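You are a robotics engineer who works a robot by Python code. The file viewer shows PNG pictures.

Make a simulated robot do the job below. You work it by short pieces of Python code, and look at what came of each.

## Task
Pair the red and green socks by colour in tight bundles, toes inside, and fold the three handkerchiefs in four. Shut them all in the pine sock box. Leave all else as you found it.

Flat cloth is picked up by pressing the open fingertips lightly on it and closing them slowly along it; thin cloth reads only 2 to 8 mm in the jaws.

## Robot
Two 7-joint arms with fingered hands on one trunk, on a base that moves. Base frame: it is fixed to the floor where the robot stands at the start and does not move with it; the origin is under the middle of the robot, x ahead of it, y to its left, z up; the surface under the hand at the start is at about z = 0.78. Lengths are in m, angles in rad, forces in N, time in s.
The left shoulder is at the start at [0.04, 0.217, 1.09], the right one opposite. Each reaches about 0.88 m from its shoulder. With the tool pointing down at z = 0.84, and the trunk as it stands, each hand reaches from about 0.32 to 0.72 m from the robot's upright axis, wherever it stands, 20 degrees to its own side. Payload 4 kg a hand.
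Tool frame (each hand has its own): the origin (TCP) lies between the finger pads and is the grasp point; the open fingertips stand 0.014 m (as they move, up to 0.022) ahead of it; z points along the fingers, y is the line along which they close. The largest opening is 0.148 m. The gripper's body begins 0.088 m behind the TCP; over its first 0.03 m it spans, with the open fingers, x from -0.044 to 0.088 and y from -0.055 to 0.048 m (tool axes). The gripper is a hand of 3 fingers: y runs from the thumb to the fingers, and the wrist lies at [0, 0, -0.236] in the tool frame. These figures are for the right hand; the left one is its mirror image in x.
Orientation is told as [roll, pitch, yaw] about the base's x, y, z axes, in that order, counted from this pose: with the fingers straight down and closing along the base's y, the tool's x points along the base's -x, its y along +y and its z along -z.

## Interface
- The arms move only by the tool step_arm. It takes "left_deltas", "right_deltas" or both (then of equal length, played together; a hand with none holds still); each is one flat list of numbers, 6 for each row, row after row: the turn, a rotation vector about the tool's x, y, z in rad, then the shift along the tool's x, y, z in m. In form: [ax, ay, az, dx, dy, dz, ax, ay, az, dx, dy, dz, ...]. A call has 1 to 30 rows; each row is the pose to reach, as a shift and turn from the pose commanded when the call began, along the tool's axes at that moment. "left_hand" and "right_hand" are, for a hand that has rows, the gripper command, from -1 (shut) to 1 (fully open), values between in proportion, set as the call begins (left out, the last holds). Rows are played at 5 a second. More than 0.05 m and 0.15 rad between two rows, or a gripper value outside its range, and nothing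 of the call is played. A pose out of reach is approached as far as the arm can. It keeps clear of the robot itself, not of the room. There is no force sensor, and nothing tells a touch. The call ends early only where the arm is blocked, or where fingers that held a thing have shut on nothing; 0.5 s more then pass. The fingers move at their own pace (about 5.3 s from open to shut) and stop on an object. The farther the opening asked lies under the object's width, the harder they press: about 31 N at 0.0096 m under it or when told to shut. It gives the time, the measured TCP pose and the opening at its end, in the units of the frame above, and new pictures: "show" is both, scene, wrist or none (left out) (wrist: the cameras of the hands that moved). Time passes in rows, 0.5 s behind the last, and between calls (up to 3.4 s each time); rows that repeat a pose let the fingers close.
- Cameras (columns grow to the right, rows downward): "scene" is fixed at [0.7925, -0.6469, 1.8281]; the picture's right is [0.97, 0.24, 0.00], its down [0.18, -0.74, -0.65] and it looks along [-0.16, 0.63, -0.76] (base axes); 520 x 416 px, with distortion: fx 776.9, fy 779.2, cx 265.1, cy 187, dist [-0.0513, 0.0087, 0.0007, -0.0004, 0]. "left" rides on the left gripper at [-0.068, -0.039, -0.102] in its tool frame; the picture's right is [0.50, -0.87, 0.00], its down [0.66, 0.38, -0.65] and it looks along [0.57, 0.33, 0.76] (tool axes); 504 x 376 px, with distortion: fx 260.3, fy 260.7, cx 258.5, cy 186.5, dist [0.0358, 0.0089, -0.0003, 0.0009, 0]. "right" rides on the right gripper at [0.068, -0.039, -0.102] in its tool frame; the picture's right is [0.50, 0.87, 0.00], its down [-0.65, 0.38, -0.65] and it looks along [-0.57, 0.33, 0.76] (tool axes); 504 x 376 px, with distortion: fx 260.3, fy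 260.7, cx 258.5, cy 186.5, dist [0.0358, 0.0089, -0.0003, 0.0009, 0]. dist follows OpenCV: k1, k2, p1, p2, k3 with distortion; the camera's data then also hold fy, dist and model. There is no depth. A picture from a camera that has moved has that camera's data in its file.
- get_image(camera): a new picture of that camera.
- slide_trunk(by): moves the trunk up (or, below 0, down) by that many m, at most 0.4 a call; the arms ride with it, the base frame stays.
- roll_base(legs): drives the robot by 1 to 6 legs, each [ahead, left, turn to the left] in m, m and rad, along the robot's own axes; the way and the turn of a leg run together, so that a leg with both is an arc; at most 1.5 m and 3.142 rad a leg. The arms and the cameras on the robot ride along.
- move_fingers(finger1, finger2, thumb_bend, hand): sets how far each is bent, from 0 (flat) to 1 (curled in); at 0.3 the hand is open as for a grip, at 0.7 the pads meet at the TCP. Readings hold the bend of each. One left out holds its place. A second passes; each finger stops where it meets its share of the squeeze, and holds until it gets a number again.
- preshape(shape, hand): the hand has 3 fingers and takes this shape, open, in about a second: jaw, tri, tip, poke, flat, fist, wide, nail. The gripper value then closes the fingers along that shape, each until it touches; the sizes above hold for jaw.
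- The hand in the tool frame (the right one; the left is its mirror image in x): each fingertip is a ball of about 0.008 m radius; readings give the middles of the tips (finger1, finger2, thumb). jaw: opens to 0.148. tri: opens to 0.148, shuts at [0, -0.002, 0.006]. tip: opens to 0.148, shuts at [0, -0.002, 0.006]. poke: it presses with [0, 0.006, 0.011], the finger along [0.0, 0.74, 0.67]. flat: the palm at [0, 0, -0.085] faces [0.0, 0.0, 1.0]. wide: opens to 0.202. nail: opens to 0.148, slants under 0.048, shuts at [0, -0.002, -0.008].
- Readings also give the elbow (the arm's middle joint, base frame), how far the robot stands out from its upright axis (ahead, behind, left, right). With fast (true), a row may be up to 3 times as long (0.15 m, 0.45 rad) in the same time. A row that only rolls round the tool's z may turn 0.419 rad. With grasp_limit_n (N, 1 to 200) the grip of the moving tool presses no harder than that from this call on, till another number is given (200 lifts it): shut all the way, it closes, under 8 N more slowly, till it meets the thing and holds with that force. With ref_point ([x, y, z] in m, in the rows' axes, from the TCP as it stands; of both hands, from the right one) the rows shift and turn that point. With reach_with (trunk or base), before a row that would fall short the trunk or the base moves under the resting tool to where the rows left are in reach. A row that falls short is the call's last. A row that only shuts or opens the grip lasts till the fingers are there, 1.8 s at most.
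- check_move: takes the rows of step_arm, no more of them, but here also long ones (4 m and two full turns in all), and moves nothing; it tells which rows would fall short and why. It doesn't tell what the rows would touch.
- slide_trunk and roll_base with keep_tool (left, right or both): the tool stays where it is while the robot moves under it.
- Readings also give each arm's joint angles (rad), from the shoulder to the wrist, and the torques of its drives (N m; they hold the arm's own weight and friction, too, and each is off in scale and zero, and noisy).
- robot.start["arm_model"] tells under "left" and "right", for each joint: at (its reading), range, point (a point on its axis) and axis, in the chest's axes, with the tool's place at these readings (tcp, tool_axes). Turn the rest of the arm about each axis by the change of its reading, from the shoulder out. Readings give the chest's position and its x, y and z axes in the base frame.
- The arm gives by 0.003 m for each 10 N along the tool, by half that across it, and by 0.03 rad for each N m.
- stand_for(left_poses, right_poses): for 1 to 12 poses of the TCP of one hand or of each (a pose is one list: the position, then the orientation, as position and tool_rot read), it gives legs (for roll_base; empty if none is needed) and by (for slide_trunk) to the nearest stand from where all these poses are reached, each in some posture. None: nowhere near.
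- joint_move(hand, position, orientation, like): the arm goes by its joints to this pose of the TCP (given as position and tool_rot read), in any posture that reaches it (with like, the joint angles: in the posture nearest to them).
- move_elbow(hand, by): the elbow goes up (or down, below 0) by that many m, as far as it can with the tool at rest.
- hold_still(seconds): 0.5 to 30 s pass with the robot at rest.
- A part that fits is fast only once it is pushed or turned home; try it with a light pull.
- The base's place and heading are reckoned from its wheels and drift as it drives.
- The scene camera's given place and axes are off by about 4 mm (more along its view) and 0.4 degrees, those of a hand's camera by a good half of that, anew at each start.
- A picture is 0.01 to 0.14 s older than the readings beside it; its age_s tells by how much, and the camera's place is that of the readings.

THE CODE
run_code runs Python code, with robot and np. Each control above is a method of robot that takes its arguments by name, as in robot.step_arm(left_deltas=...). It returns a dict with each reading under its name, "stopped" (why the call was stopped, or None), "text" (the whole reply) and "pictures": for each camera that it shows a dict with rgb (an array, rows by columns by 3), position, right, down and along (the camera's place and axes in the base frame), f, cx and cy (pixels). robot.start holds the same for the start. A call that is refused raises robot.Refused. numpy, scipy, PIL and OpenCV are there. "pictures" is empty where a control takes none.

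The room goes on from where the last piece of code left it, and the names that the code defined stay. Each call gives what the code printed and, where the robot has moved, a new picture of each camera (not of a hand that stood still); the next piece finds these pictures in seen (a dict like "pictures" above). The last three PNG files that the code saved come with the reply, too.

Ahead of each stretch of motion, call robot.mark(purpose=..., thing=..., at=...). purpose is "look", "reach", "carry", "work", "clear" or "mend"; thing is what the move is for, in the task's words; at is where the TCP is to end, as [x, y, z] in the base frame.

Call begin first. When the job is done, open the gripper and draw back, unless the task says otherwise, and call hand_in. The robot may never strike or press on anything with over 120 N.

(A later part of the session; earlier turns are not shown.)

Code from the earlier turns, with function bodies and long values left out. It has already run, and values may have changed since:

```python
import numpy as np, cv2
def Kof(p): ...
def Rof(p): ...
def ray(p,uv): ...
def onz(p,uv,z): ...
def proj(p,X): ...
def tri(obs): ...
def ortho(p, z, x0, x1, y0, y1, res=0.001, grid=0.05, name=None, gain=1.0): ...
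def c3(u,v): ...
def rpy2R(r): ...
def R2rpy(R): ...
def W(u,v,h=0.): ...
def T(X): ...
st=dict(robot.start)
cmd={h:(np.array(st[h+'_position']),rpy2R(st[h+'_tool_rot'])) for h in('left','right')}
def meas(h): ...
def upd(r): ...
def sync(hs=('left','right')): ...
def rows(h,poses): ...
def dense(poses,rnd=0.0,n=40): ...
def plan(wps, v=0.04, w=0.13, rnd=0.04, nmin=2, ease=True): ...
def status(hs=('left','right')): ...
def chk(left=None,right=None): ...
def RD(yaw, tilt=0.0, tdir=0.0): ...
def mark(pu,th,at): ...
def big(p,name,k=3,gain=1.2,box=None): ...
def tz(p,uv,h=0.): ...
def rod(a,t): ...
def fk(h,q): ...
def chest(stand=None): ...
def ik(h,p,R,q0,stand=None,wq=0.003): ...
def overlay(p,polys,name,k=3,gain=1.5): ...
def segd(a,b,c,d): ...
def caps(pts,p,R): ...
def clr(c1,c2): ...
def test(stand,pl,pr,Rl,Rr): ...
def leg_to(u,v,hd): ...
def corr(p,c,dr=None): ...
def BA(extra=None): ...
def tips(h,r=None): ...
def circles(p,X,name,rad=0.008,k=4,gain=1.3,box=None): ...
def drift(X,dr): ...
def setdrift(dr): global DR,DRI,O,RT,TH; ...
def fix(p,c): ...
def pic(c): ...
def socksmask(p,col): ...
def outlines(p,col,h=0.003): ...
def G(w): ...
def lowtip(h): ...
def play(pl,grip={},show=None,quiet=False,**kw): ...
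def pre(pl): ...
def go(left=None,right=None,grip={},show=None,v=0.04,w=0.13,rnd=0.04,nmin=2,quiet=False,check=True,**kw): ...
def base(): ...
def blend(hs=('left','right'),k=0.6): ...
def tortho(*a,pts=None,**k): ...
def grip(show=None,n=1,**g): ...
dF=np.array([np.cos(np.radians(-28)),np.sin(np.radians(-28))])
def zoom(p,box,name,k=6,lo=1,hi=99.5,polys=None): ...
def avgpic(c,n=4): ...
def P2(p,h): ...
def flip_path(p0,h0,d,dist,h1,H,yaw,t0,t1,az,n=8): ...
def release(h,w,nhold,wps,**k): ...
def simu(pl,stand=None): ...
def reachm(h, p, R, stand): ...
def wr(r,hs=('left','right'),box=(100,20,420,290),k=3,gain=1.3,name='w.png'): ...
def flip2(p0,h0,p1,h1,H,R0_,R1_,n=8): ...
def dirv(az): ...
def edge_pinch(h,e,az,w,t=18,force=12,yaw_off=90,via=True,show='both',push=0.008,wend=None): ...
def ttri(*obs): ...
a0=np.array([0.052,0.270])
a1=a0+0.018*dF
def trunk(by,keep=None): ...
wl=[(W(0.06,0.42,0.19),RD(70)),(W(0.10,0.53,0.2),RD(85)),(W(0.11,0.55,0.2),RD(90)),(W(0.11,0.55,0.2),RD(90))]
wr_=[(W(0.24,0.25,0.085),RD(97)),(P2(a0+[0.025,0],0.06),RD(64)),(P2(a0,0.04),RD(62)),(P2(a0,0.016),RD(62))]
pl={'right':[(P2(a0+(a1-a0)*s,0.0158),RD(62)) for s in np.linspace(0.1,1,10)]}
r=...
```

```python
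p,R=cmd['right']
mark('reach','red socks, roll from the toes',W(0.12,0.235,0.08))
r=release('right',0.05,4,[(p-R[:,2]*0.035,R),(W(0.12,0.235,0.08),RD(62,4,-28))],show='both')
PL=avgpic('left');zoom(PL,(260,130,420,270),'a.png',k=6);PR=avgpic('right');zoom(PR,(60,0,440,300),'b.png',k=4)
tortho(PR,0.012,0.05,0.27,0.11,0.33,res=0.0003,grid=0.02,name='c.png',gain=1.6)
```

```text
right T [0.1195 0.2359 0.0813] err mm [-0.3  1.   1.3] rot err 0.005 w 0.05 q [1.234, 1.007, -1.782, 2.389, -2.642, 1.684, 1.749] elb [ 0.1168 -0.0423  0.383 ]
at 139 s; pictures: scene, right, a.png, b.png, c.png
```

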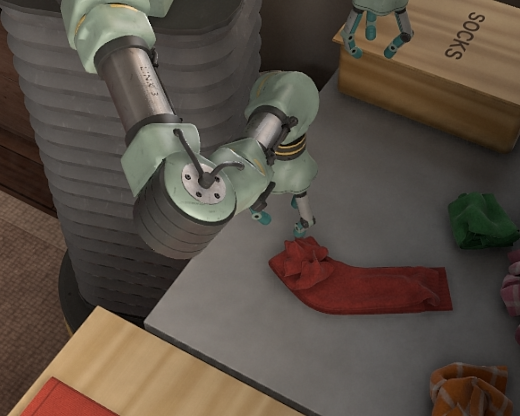

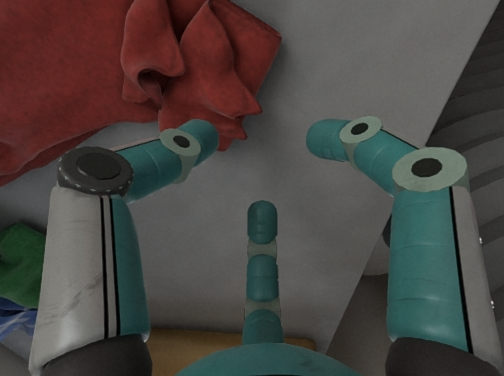

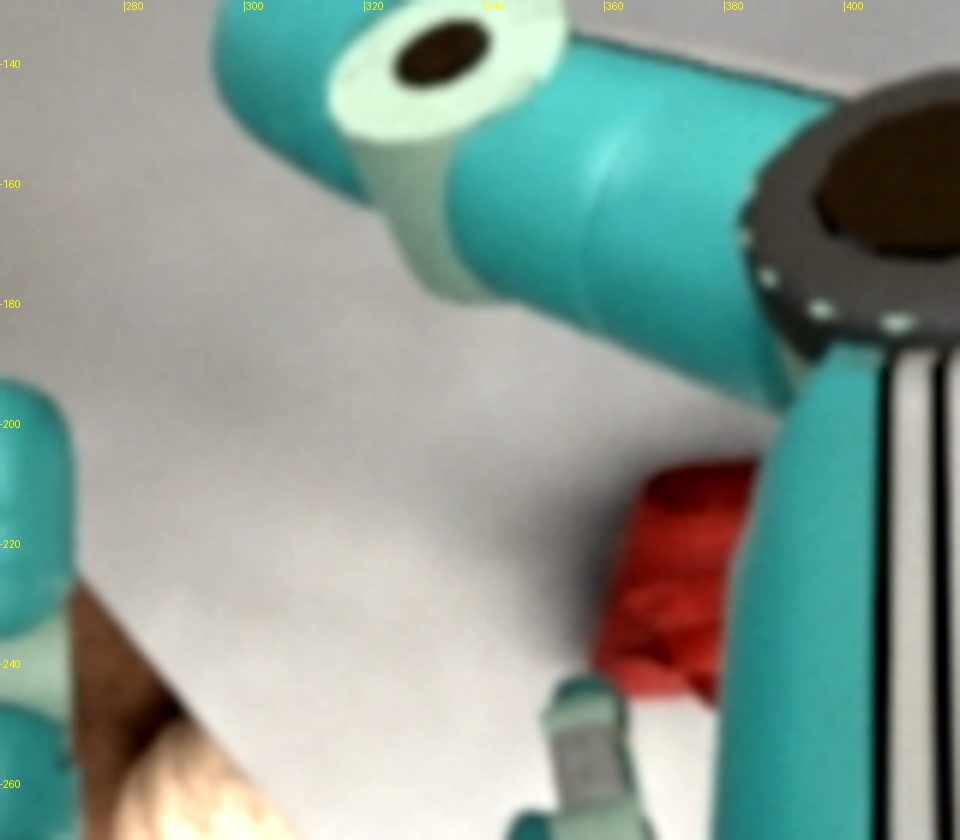

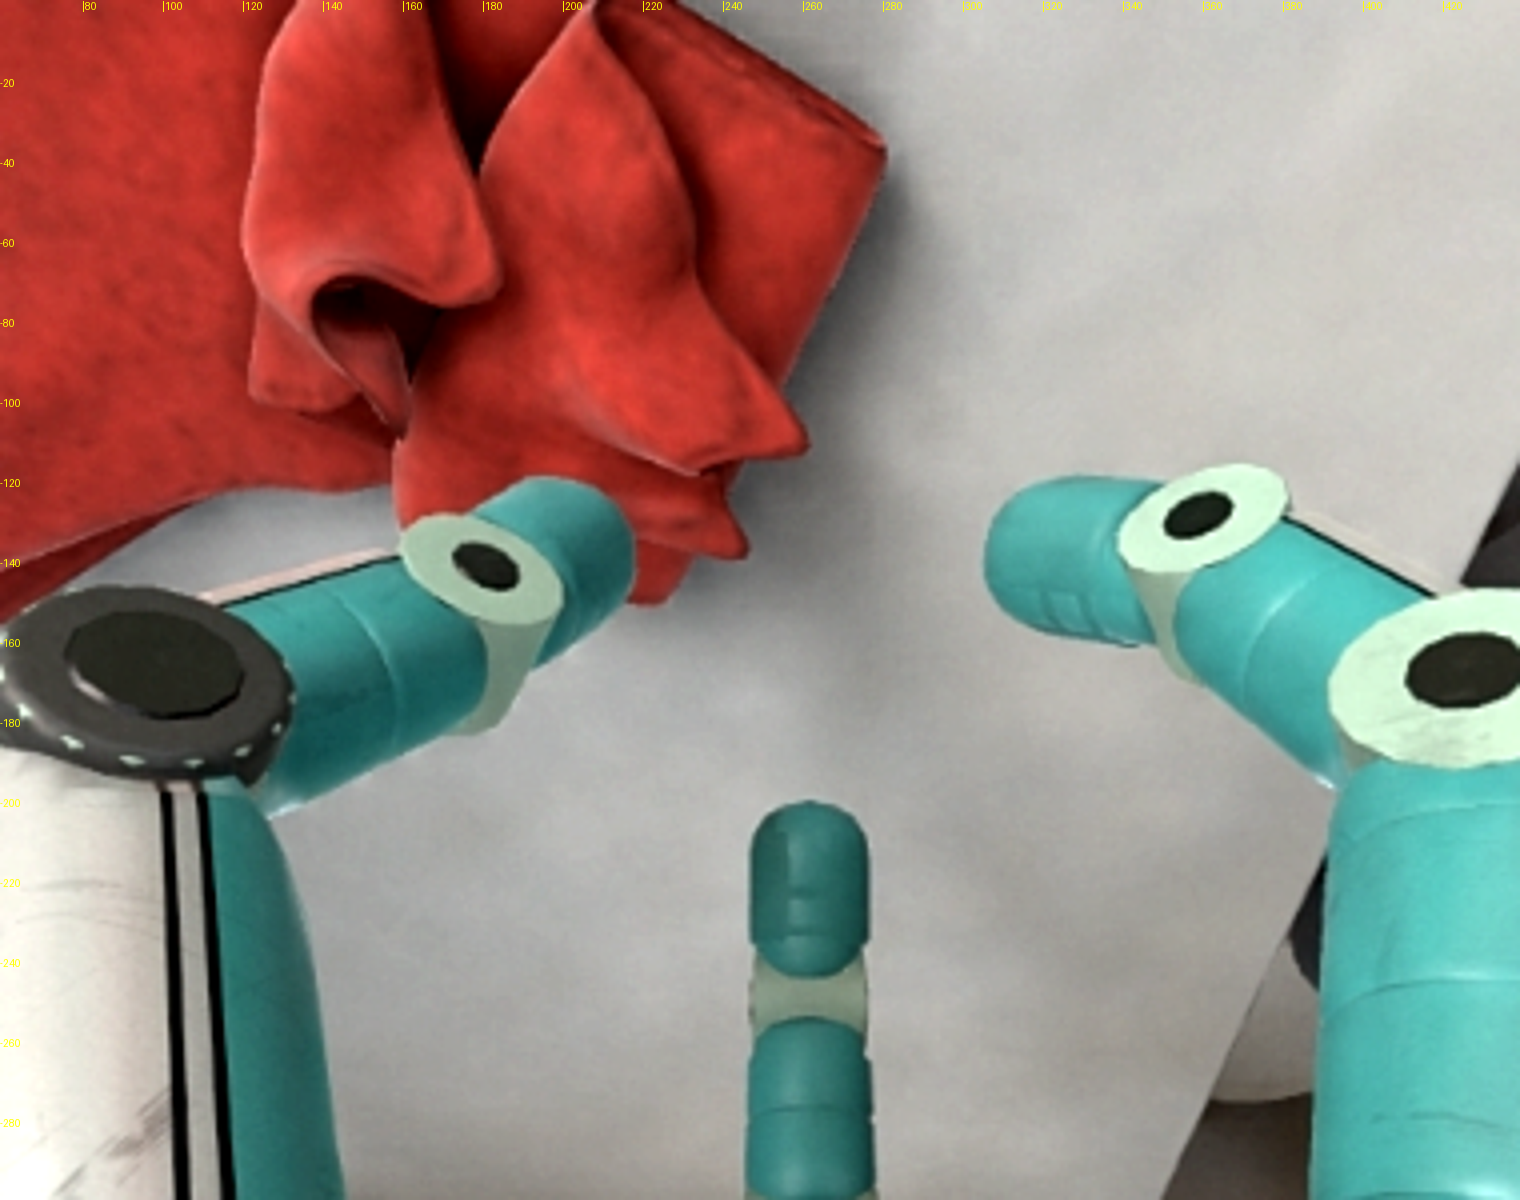

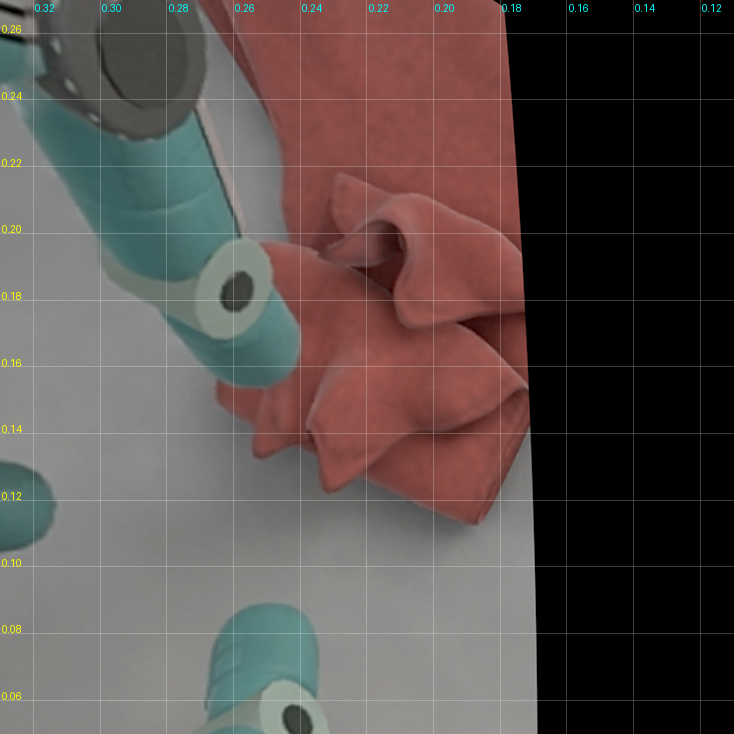

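```python
mark('reach','red socks, roll from the toes',W(0.14,0.22,0.018))
r=edge_pinch('right',(0.130,0.2265),-28,0.05,t=17)
zoom(r['pictures']['right'],(60,0,440,300),'a.png',k=3)
p0=T(cmd['right'][0])[:2]
wp=flip2(p0,0.019,(0.256,0.217),0.034,0.047,cmd['right'][1],RD(118,-24,28))
print(pre(plan({'right':wp},v=0.016,w=0.09,rnd=0)))
```

```text
right T [0.1329 0.2219 0.0209] err mm [-4.2  0.4  1.3] rot err 0.021 w 0.05 q [1.517, 0.679, -2.494, 2.311, -2.908, 1.452, 2.365] elb [0.1776 0.0582 0.423 ]
[0.0035 0.0029 0.0166]
right T [0.1395 0.2193 0.0197] err mm [-4.4  1.6  3.1] rot err 0.016 w 0.0055 q [1.491, 0.726, -2.44, 2.293, -2.906, 1.466, 2.286] elb [0.1715 0.043  0.416 ]
[[0.0069, 0.003, 0.0055], [-0.0088, 0.0046, 0.0074], [0.0005, -0.0141, 0.0056]] [0.0057 0.0032 0.0103]
True
at 146 s; pictures: scene, right, a.png
```

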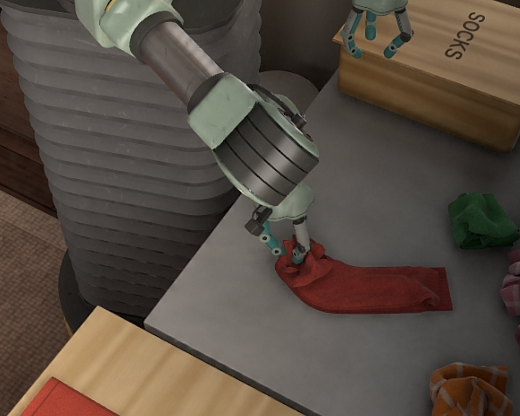

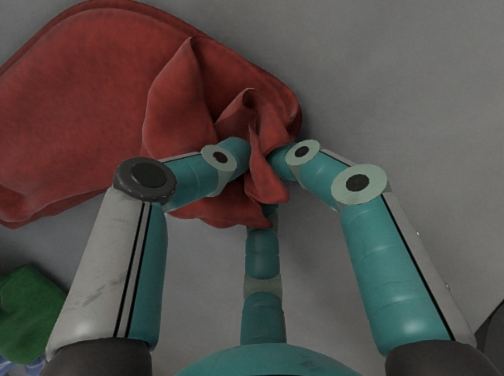

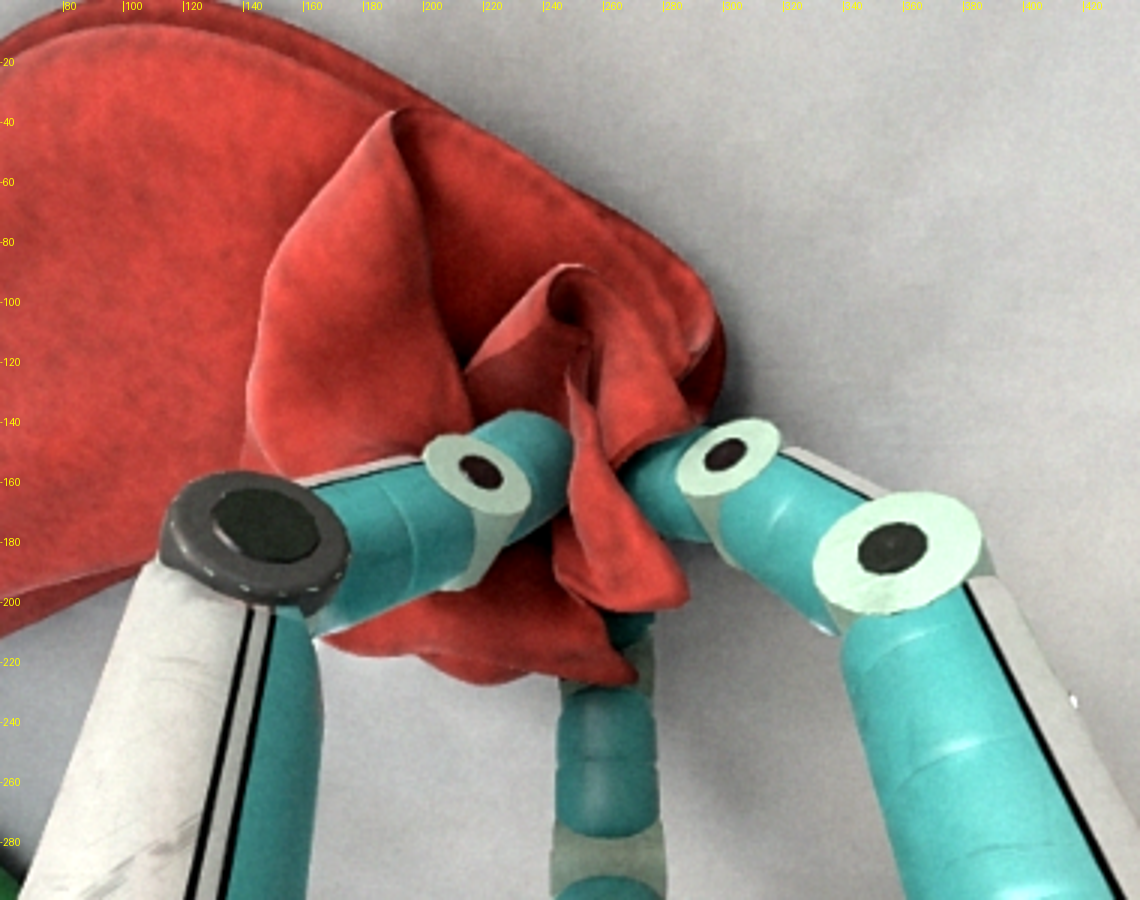

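```python
mark('work','red socks, roll from the toes',wp[-1][0])
r=go(right=wp,v=0.016,w=0.09,rnd=0,show='both')
zoom(r['pictures']['right'],(60,0,440,300),'a.png',k=3)
p,R=cmd['right']
mark('reach','red socks, roll from the toes',W(0.2,0.205,0.09))
r=release('right',0.056,4,[(p-R[:,2]*0.035,R),(W(0.2,0.205,0.095),RD(100,10,10))],show='both')
S=avgpic('scene');zoom(S,(280,210,480,330),'b.png',k=7);PR=avgpic('right')
tortho(PR,0.012,0.14,0.42,0.11,0.35,res=0.0003,grid=0.02,name='c.png',gain=1.8)
```

```text
right T [0.2554 0.218  0.0349] err mm [-0.3  1.2  0.9] rot err 0.006 w 0.0053 q [1.497, 0.625, -2.22, 1.332, -1.67, 1.482, -0.031] elb [0.185  0.0832 0.425 ]
right T [0.1991 0.2057 0.0955] err mm [-0.7  1.   0.5] rot err 0.005 w 0.0568 q [1.595, 1.086, -2.14, 2.241, -2.485, 1.3, 1.093] elb [ 0.1114 -0.0636  0.451 ]
at 155 s; pictures: scene, right, a.png, b.png, c.png
```

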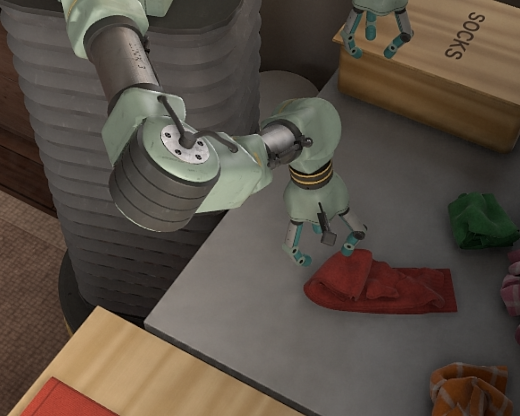

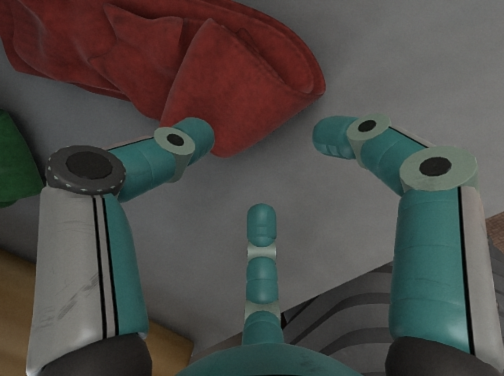

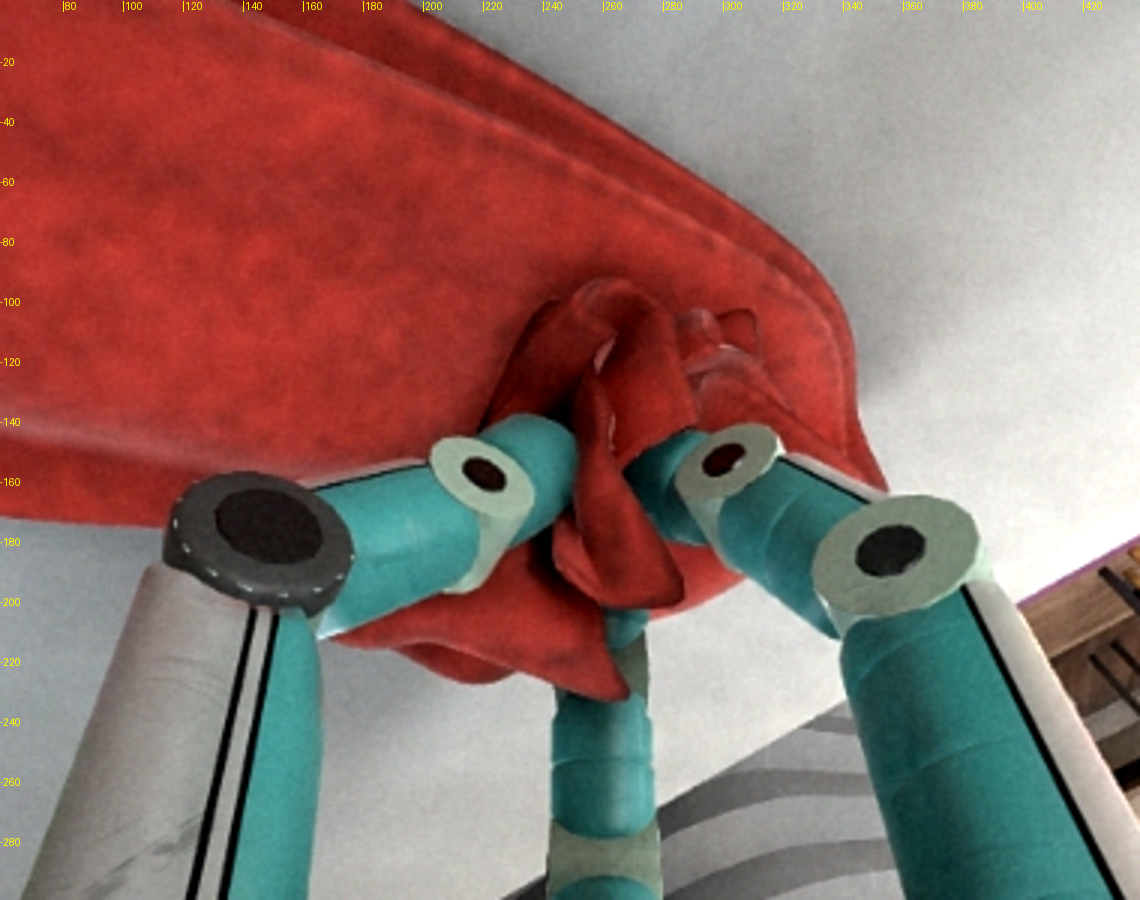

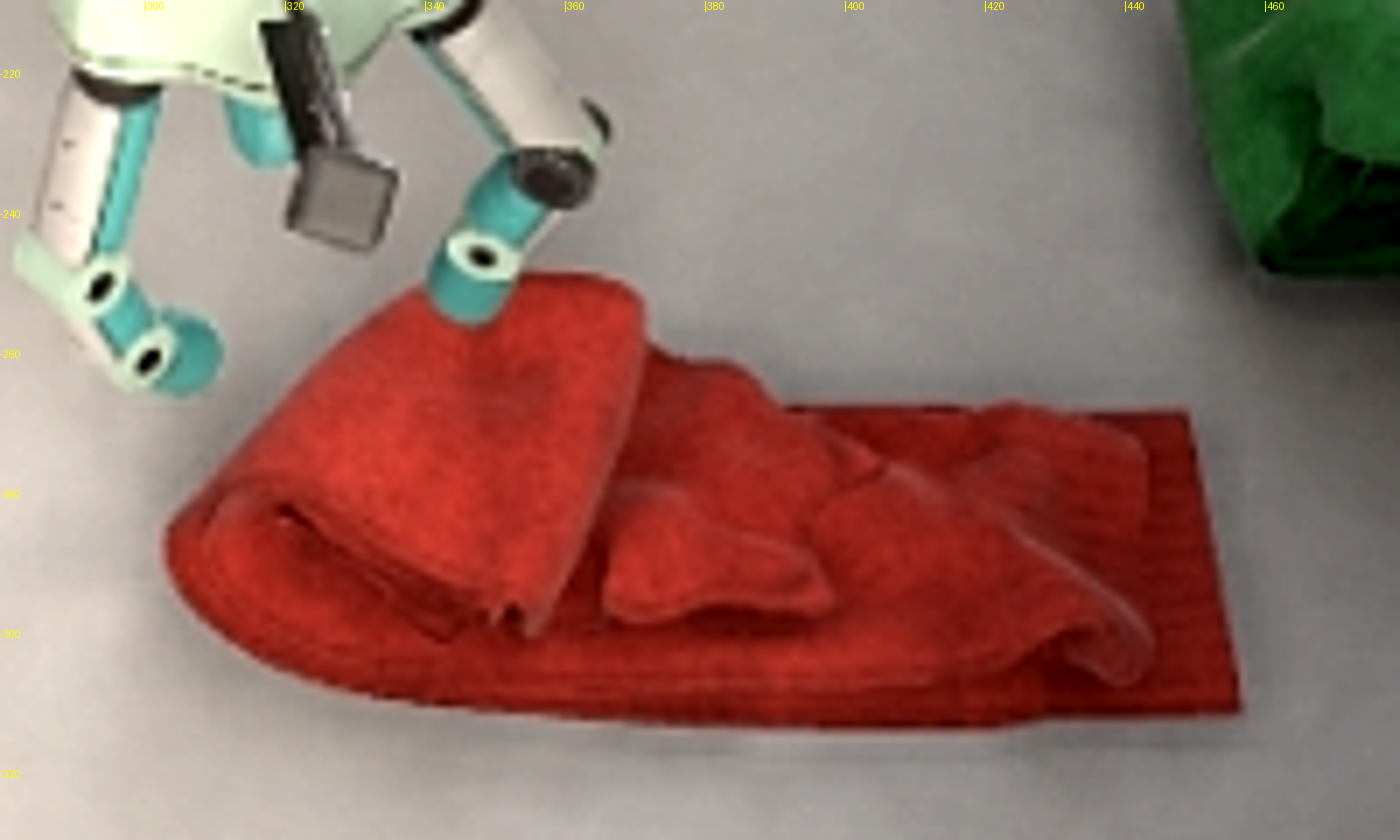

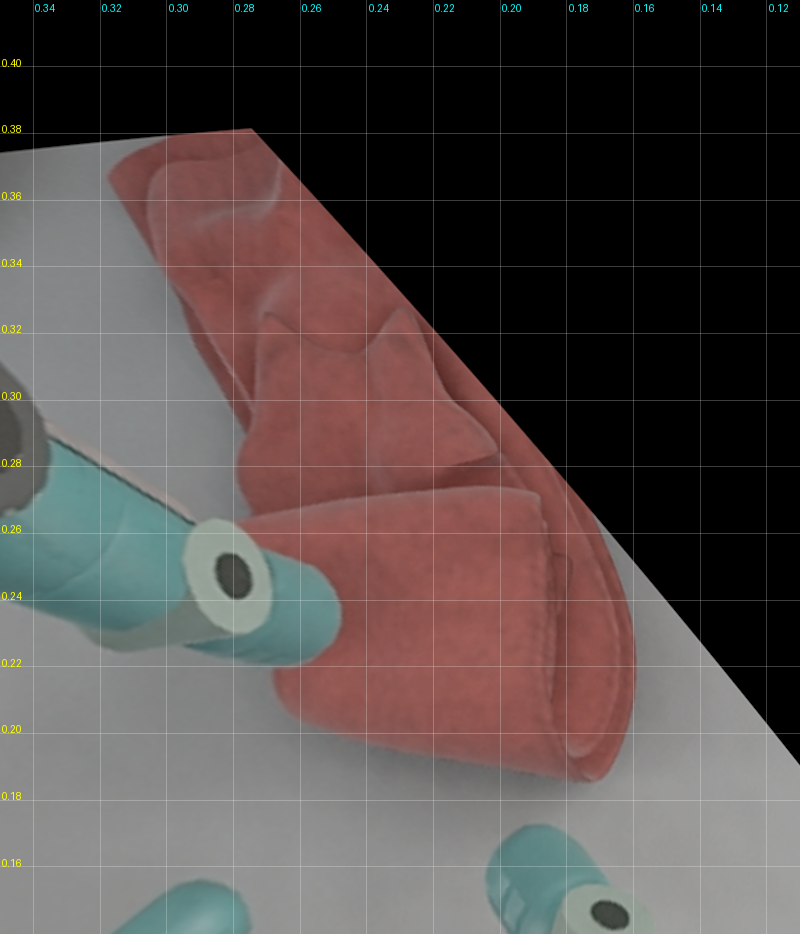

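```python
mark('reach','red socks, roll from the toes',W(0.21,0.215,0.018))
r=edge_pinch('right',(0.194,0.215),-4,0.056,t=17)
zoom(r['pictures']['right'],(60,0,440,300),'a.png',k=3);zoom(avgpic('scene'),(280,210,480,330),'b.png',k=7)
p0=T(cmd['right'][0])[:2]
wp=flip2(p0,0.019,(0.33,0.262),0.036,0.046,cmd['right'][1],RD(122,-20,30))
print(pre(plan({'right':wp},v=0.016,w=0.09,rnd=0)))
```

```text
right T [0.2001 0.2154 0.0215] err mm [-1.6  1.4  1.5] rot err 0.006 w 0.057 q [1.335, 0.965, -2.121, 2.168, -2.869, 1.344, 1.55] elb [ 0.1281 -0.0308  0.394 ]
[0.0019 0.0025 0.0183]
right T [0.2077 0.215  0.0196] err mm [-1.9  1.7  3. ] rot err 0.004 w 0.0088 q [1.332, 0.963, -2.112, 2.14, -2.854, 1.326, 1.538] elb [ 0.1281 -0.0308  0.393 ]
[[0.0085, 0.0034, 0.0065], [-0.0063, 0.0024, 0.0068], [-0.0007, -0.017, 0.0063]] [0.0044 0.0044 0.0106]
True
at 163 s; pictures: scene, right, a.png, b.png
```

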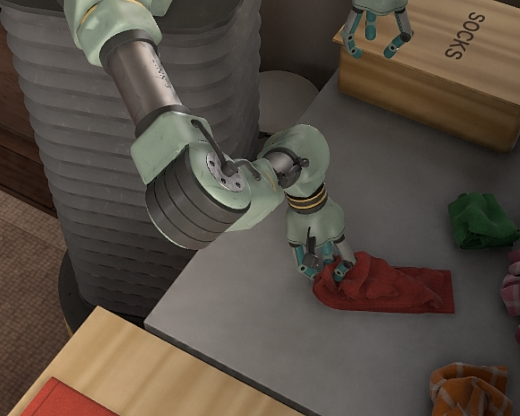

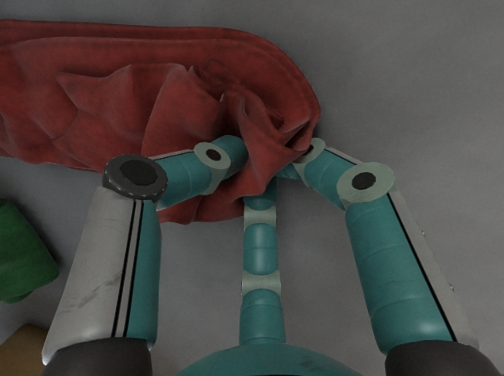

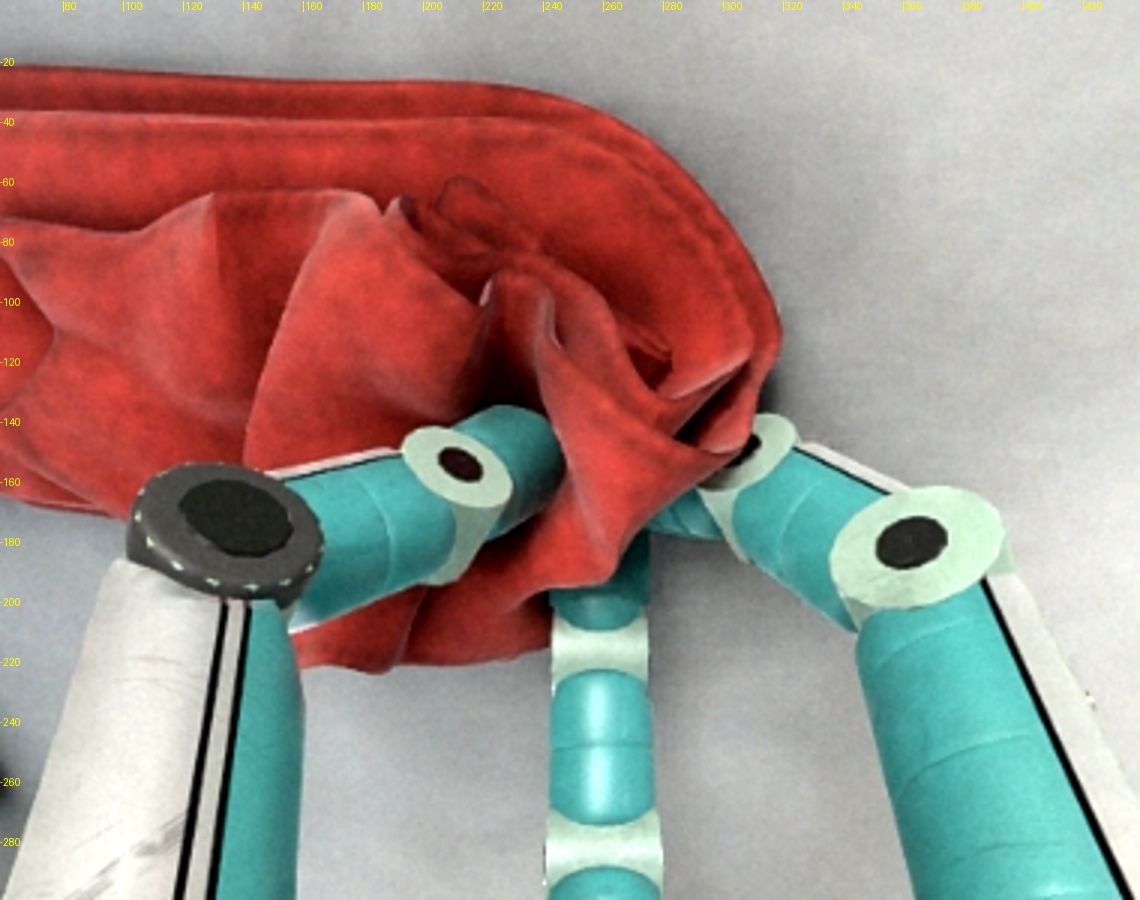

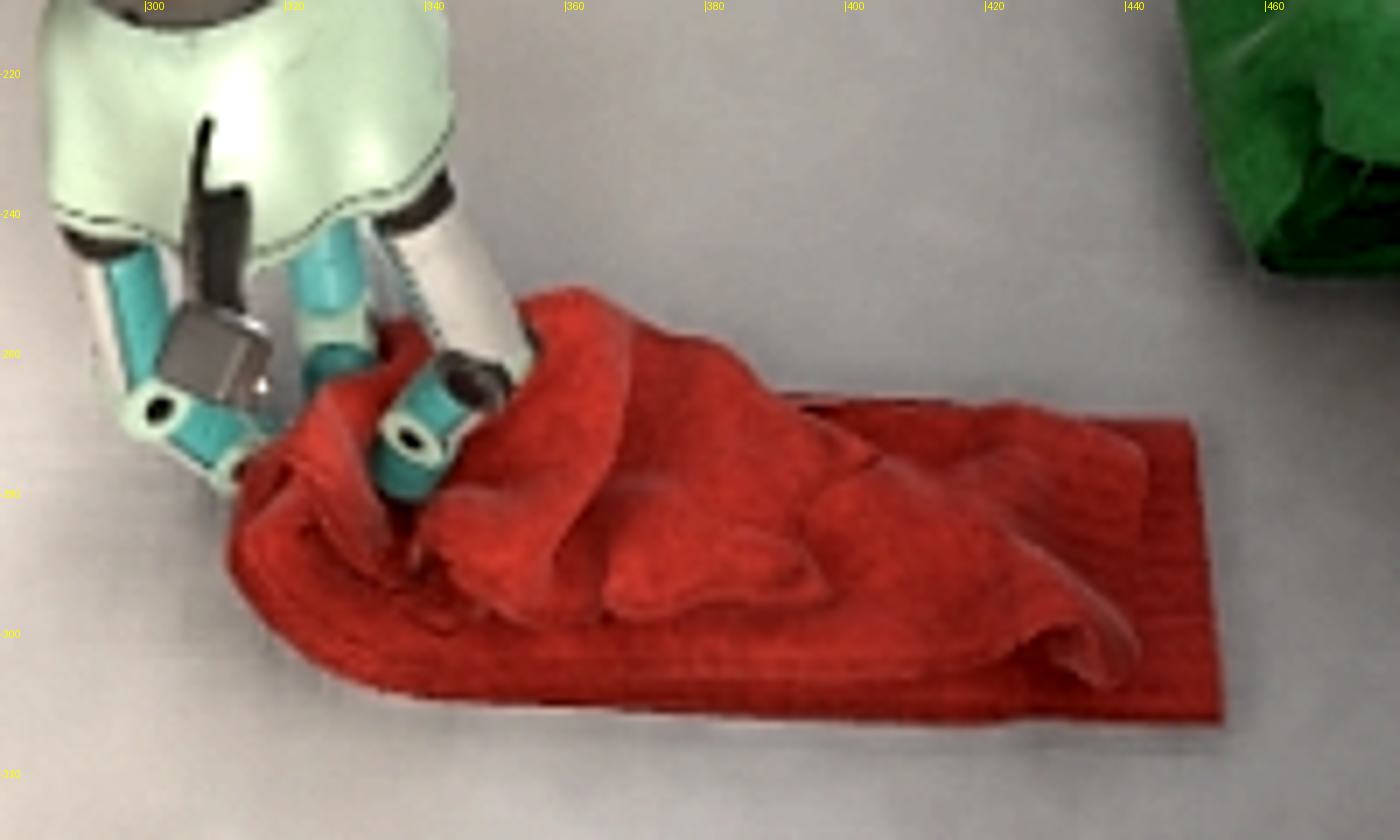

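```python
mark('work','red socks, roll from the toes',wp[-1][0])
r=go(right=wp,v=0.016,w=0.09,rnd=0,show='both')
zoom(avgpic('right'),(60,0,440,300),'a.png',k=4);zoom(avgpic('scene'),(320,210,520,330),'b.png',k=7)
```

```text
right T [0.3286 0.2629 0.0373] err mm [-1.1  1.3  1.3] rot err 0.008 w 0.0083 q [1.447, 0.449, -2.15, 0.948, -1.649, 1.583, -0.309] elb [0.1939 0.1471 0.404 ]
at 171 s; pictures: scene, right, a.png, b.png
```

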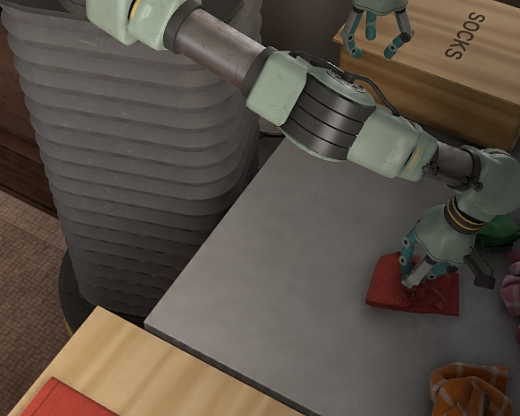

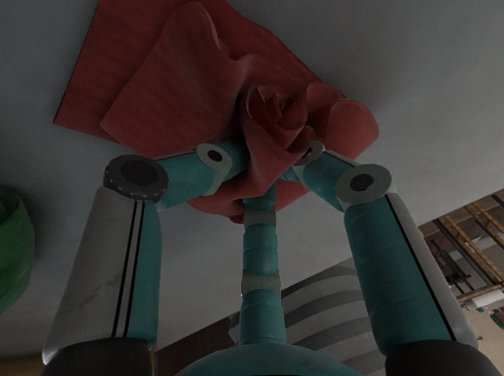

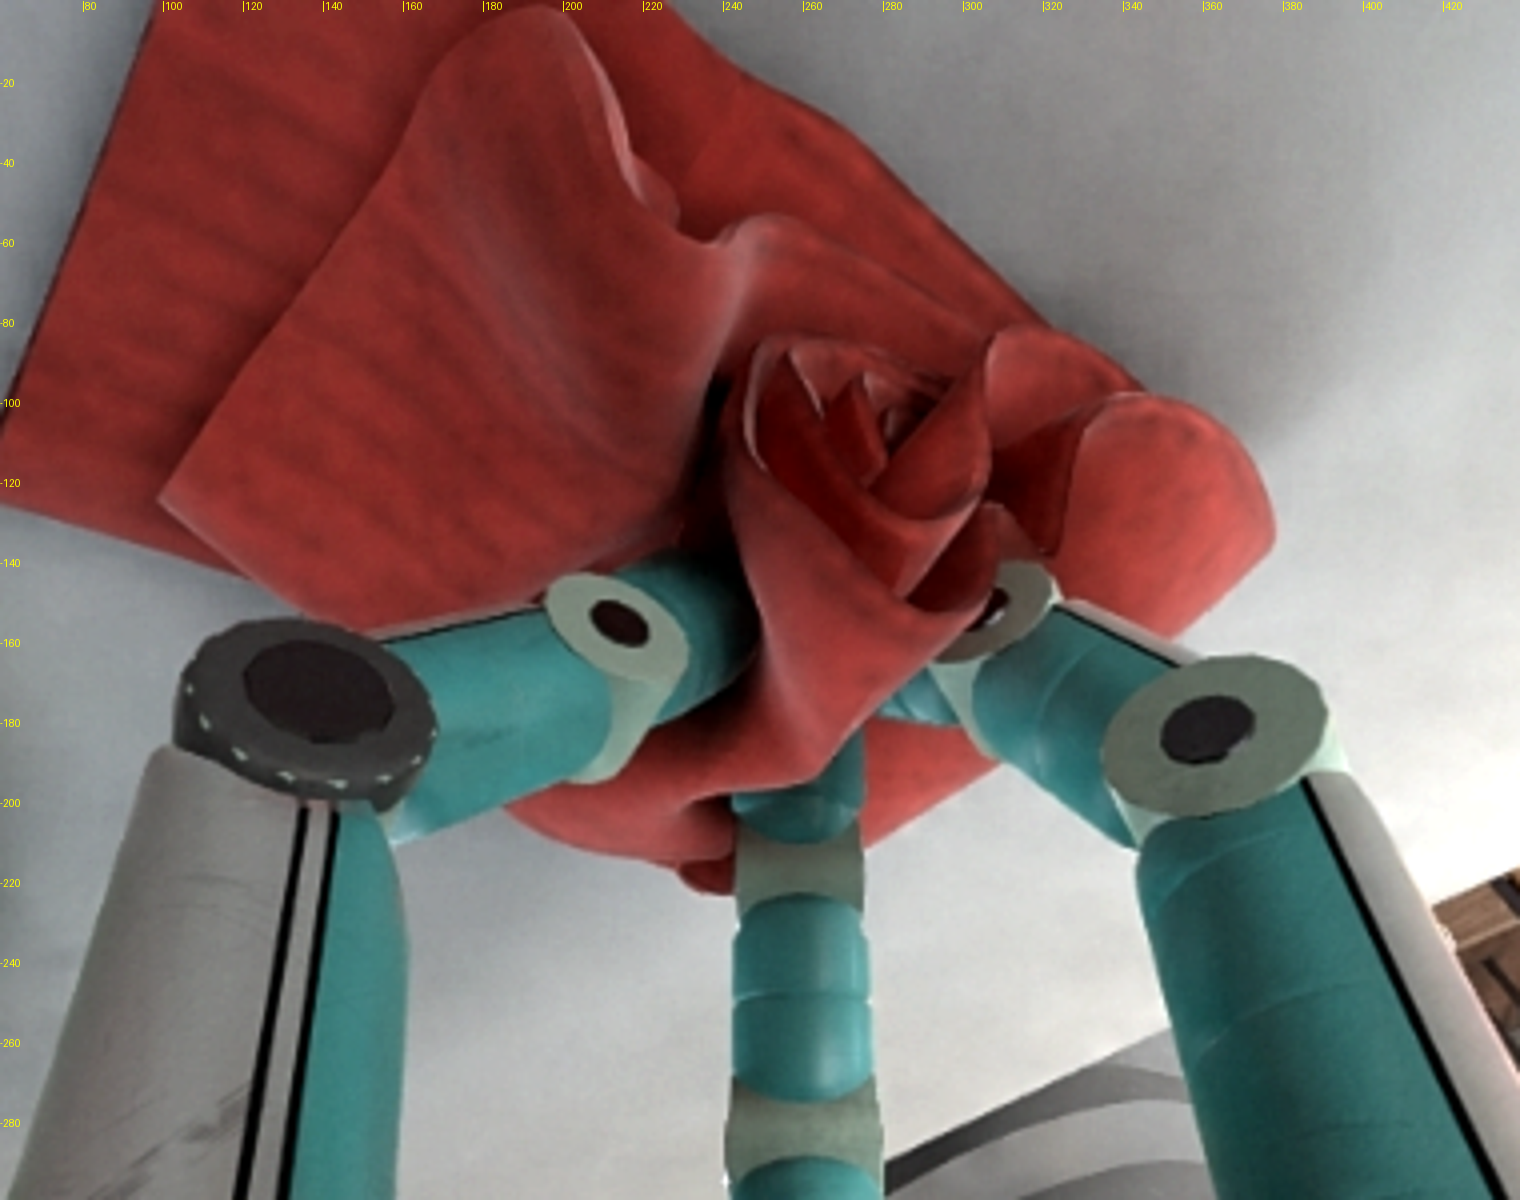

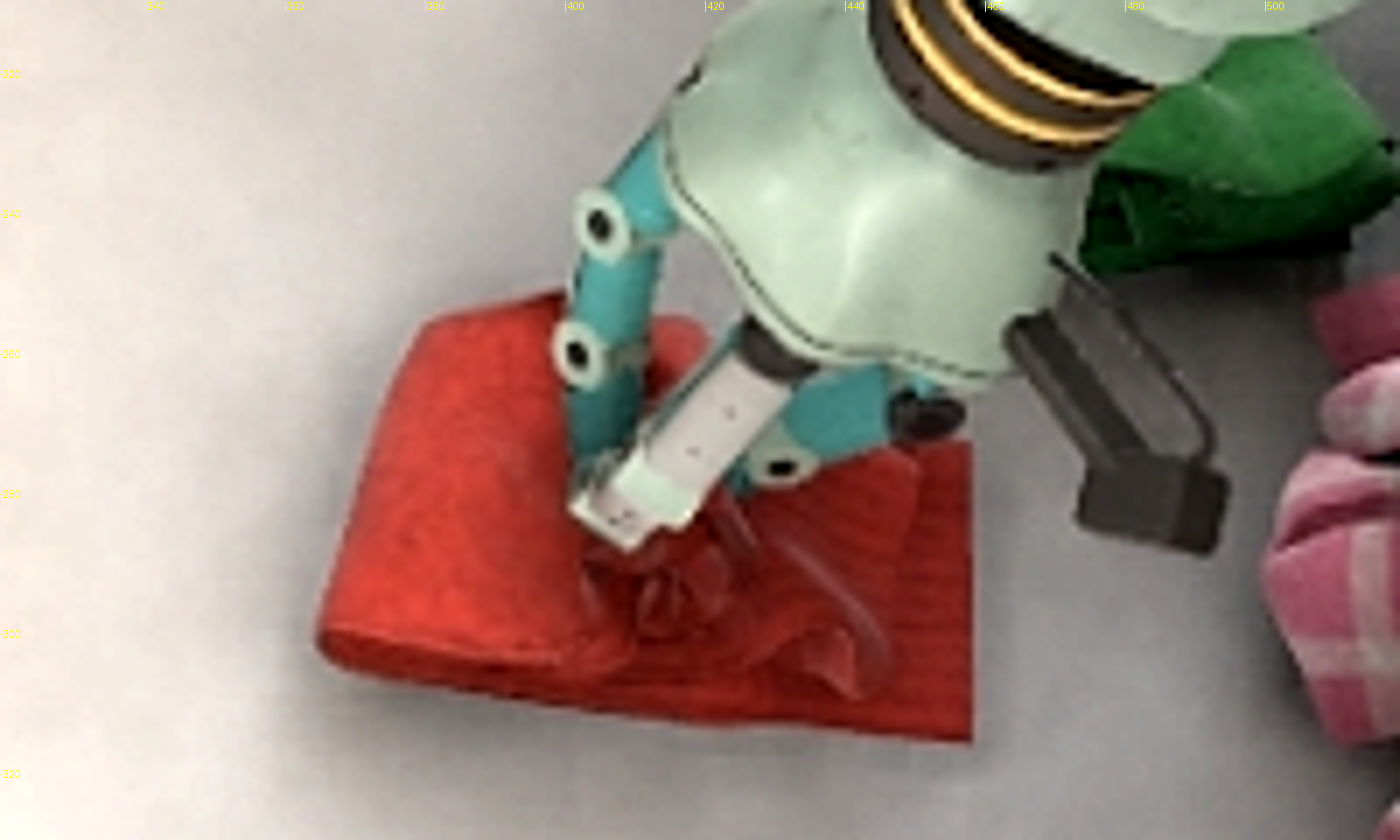

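```python
p,R=cmd['right']
mark('reach','red socks, roll from the toes',W(0.275,0.235,0.1))
r=release('right',0.062,4,[(p-R[:,2]*0.035,R),(W(0.275,0.235,0.105),RD(108,10,18))],show='both')
S=avgpic('scene');zoom(S,(320,210,520,330),'a.png',k=7);PR=avgpic('right');zoom(PR,(60,0,440,300),'b.png',k=4)
tortho(PR,0.02,0.2,0.44,0.15,0.37,res=0.0003,grid=0.02,name='c.png',gain=1.8)
```

```text
right T [0.2743 0.2347 0.1052] err mm [-0.7 -0.1  0.2] rot err 0.005 w 0.0633 q [1.639, 0.967, -2.101, 1.972, -2.238, 1.196, 0.784] elb [ 0.1377 -0.028   0.463 ]
at 178 s; pictures: scene, right, a.png, b.png, c.png
```

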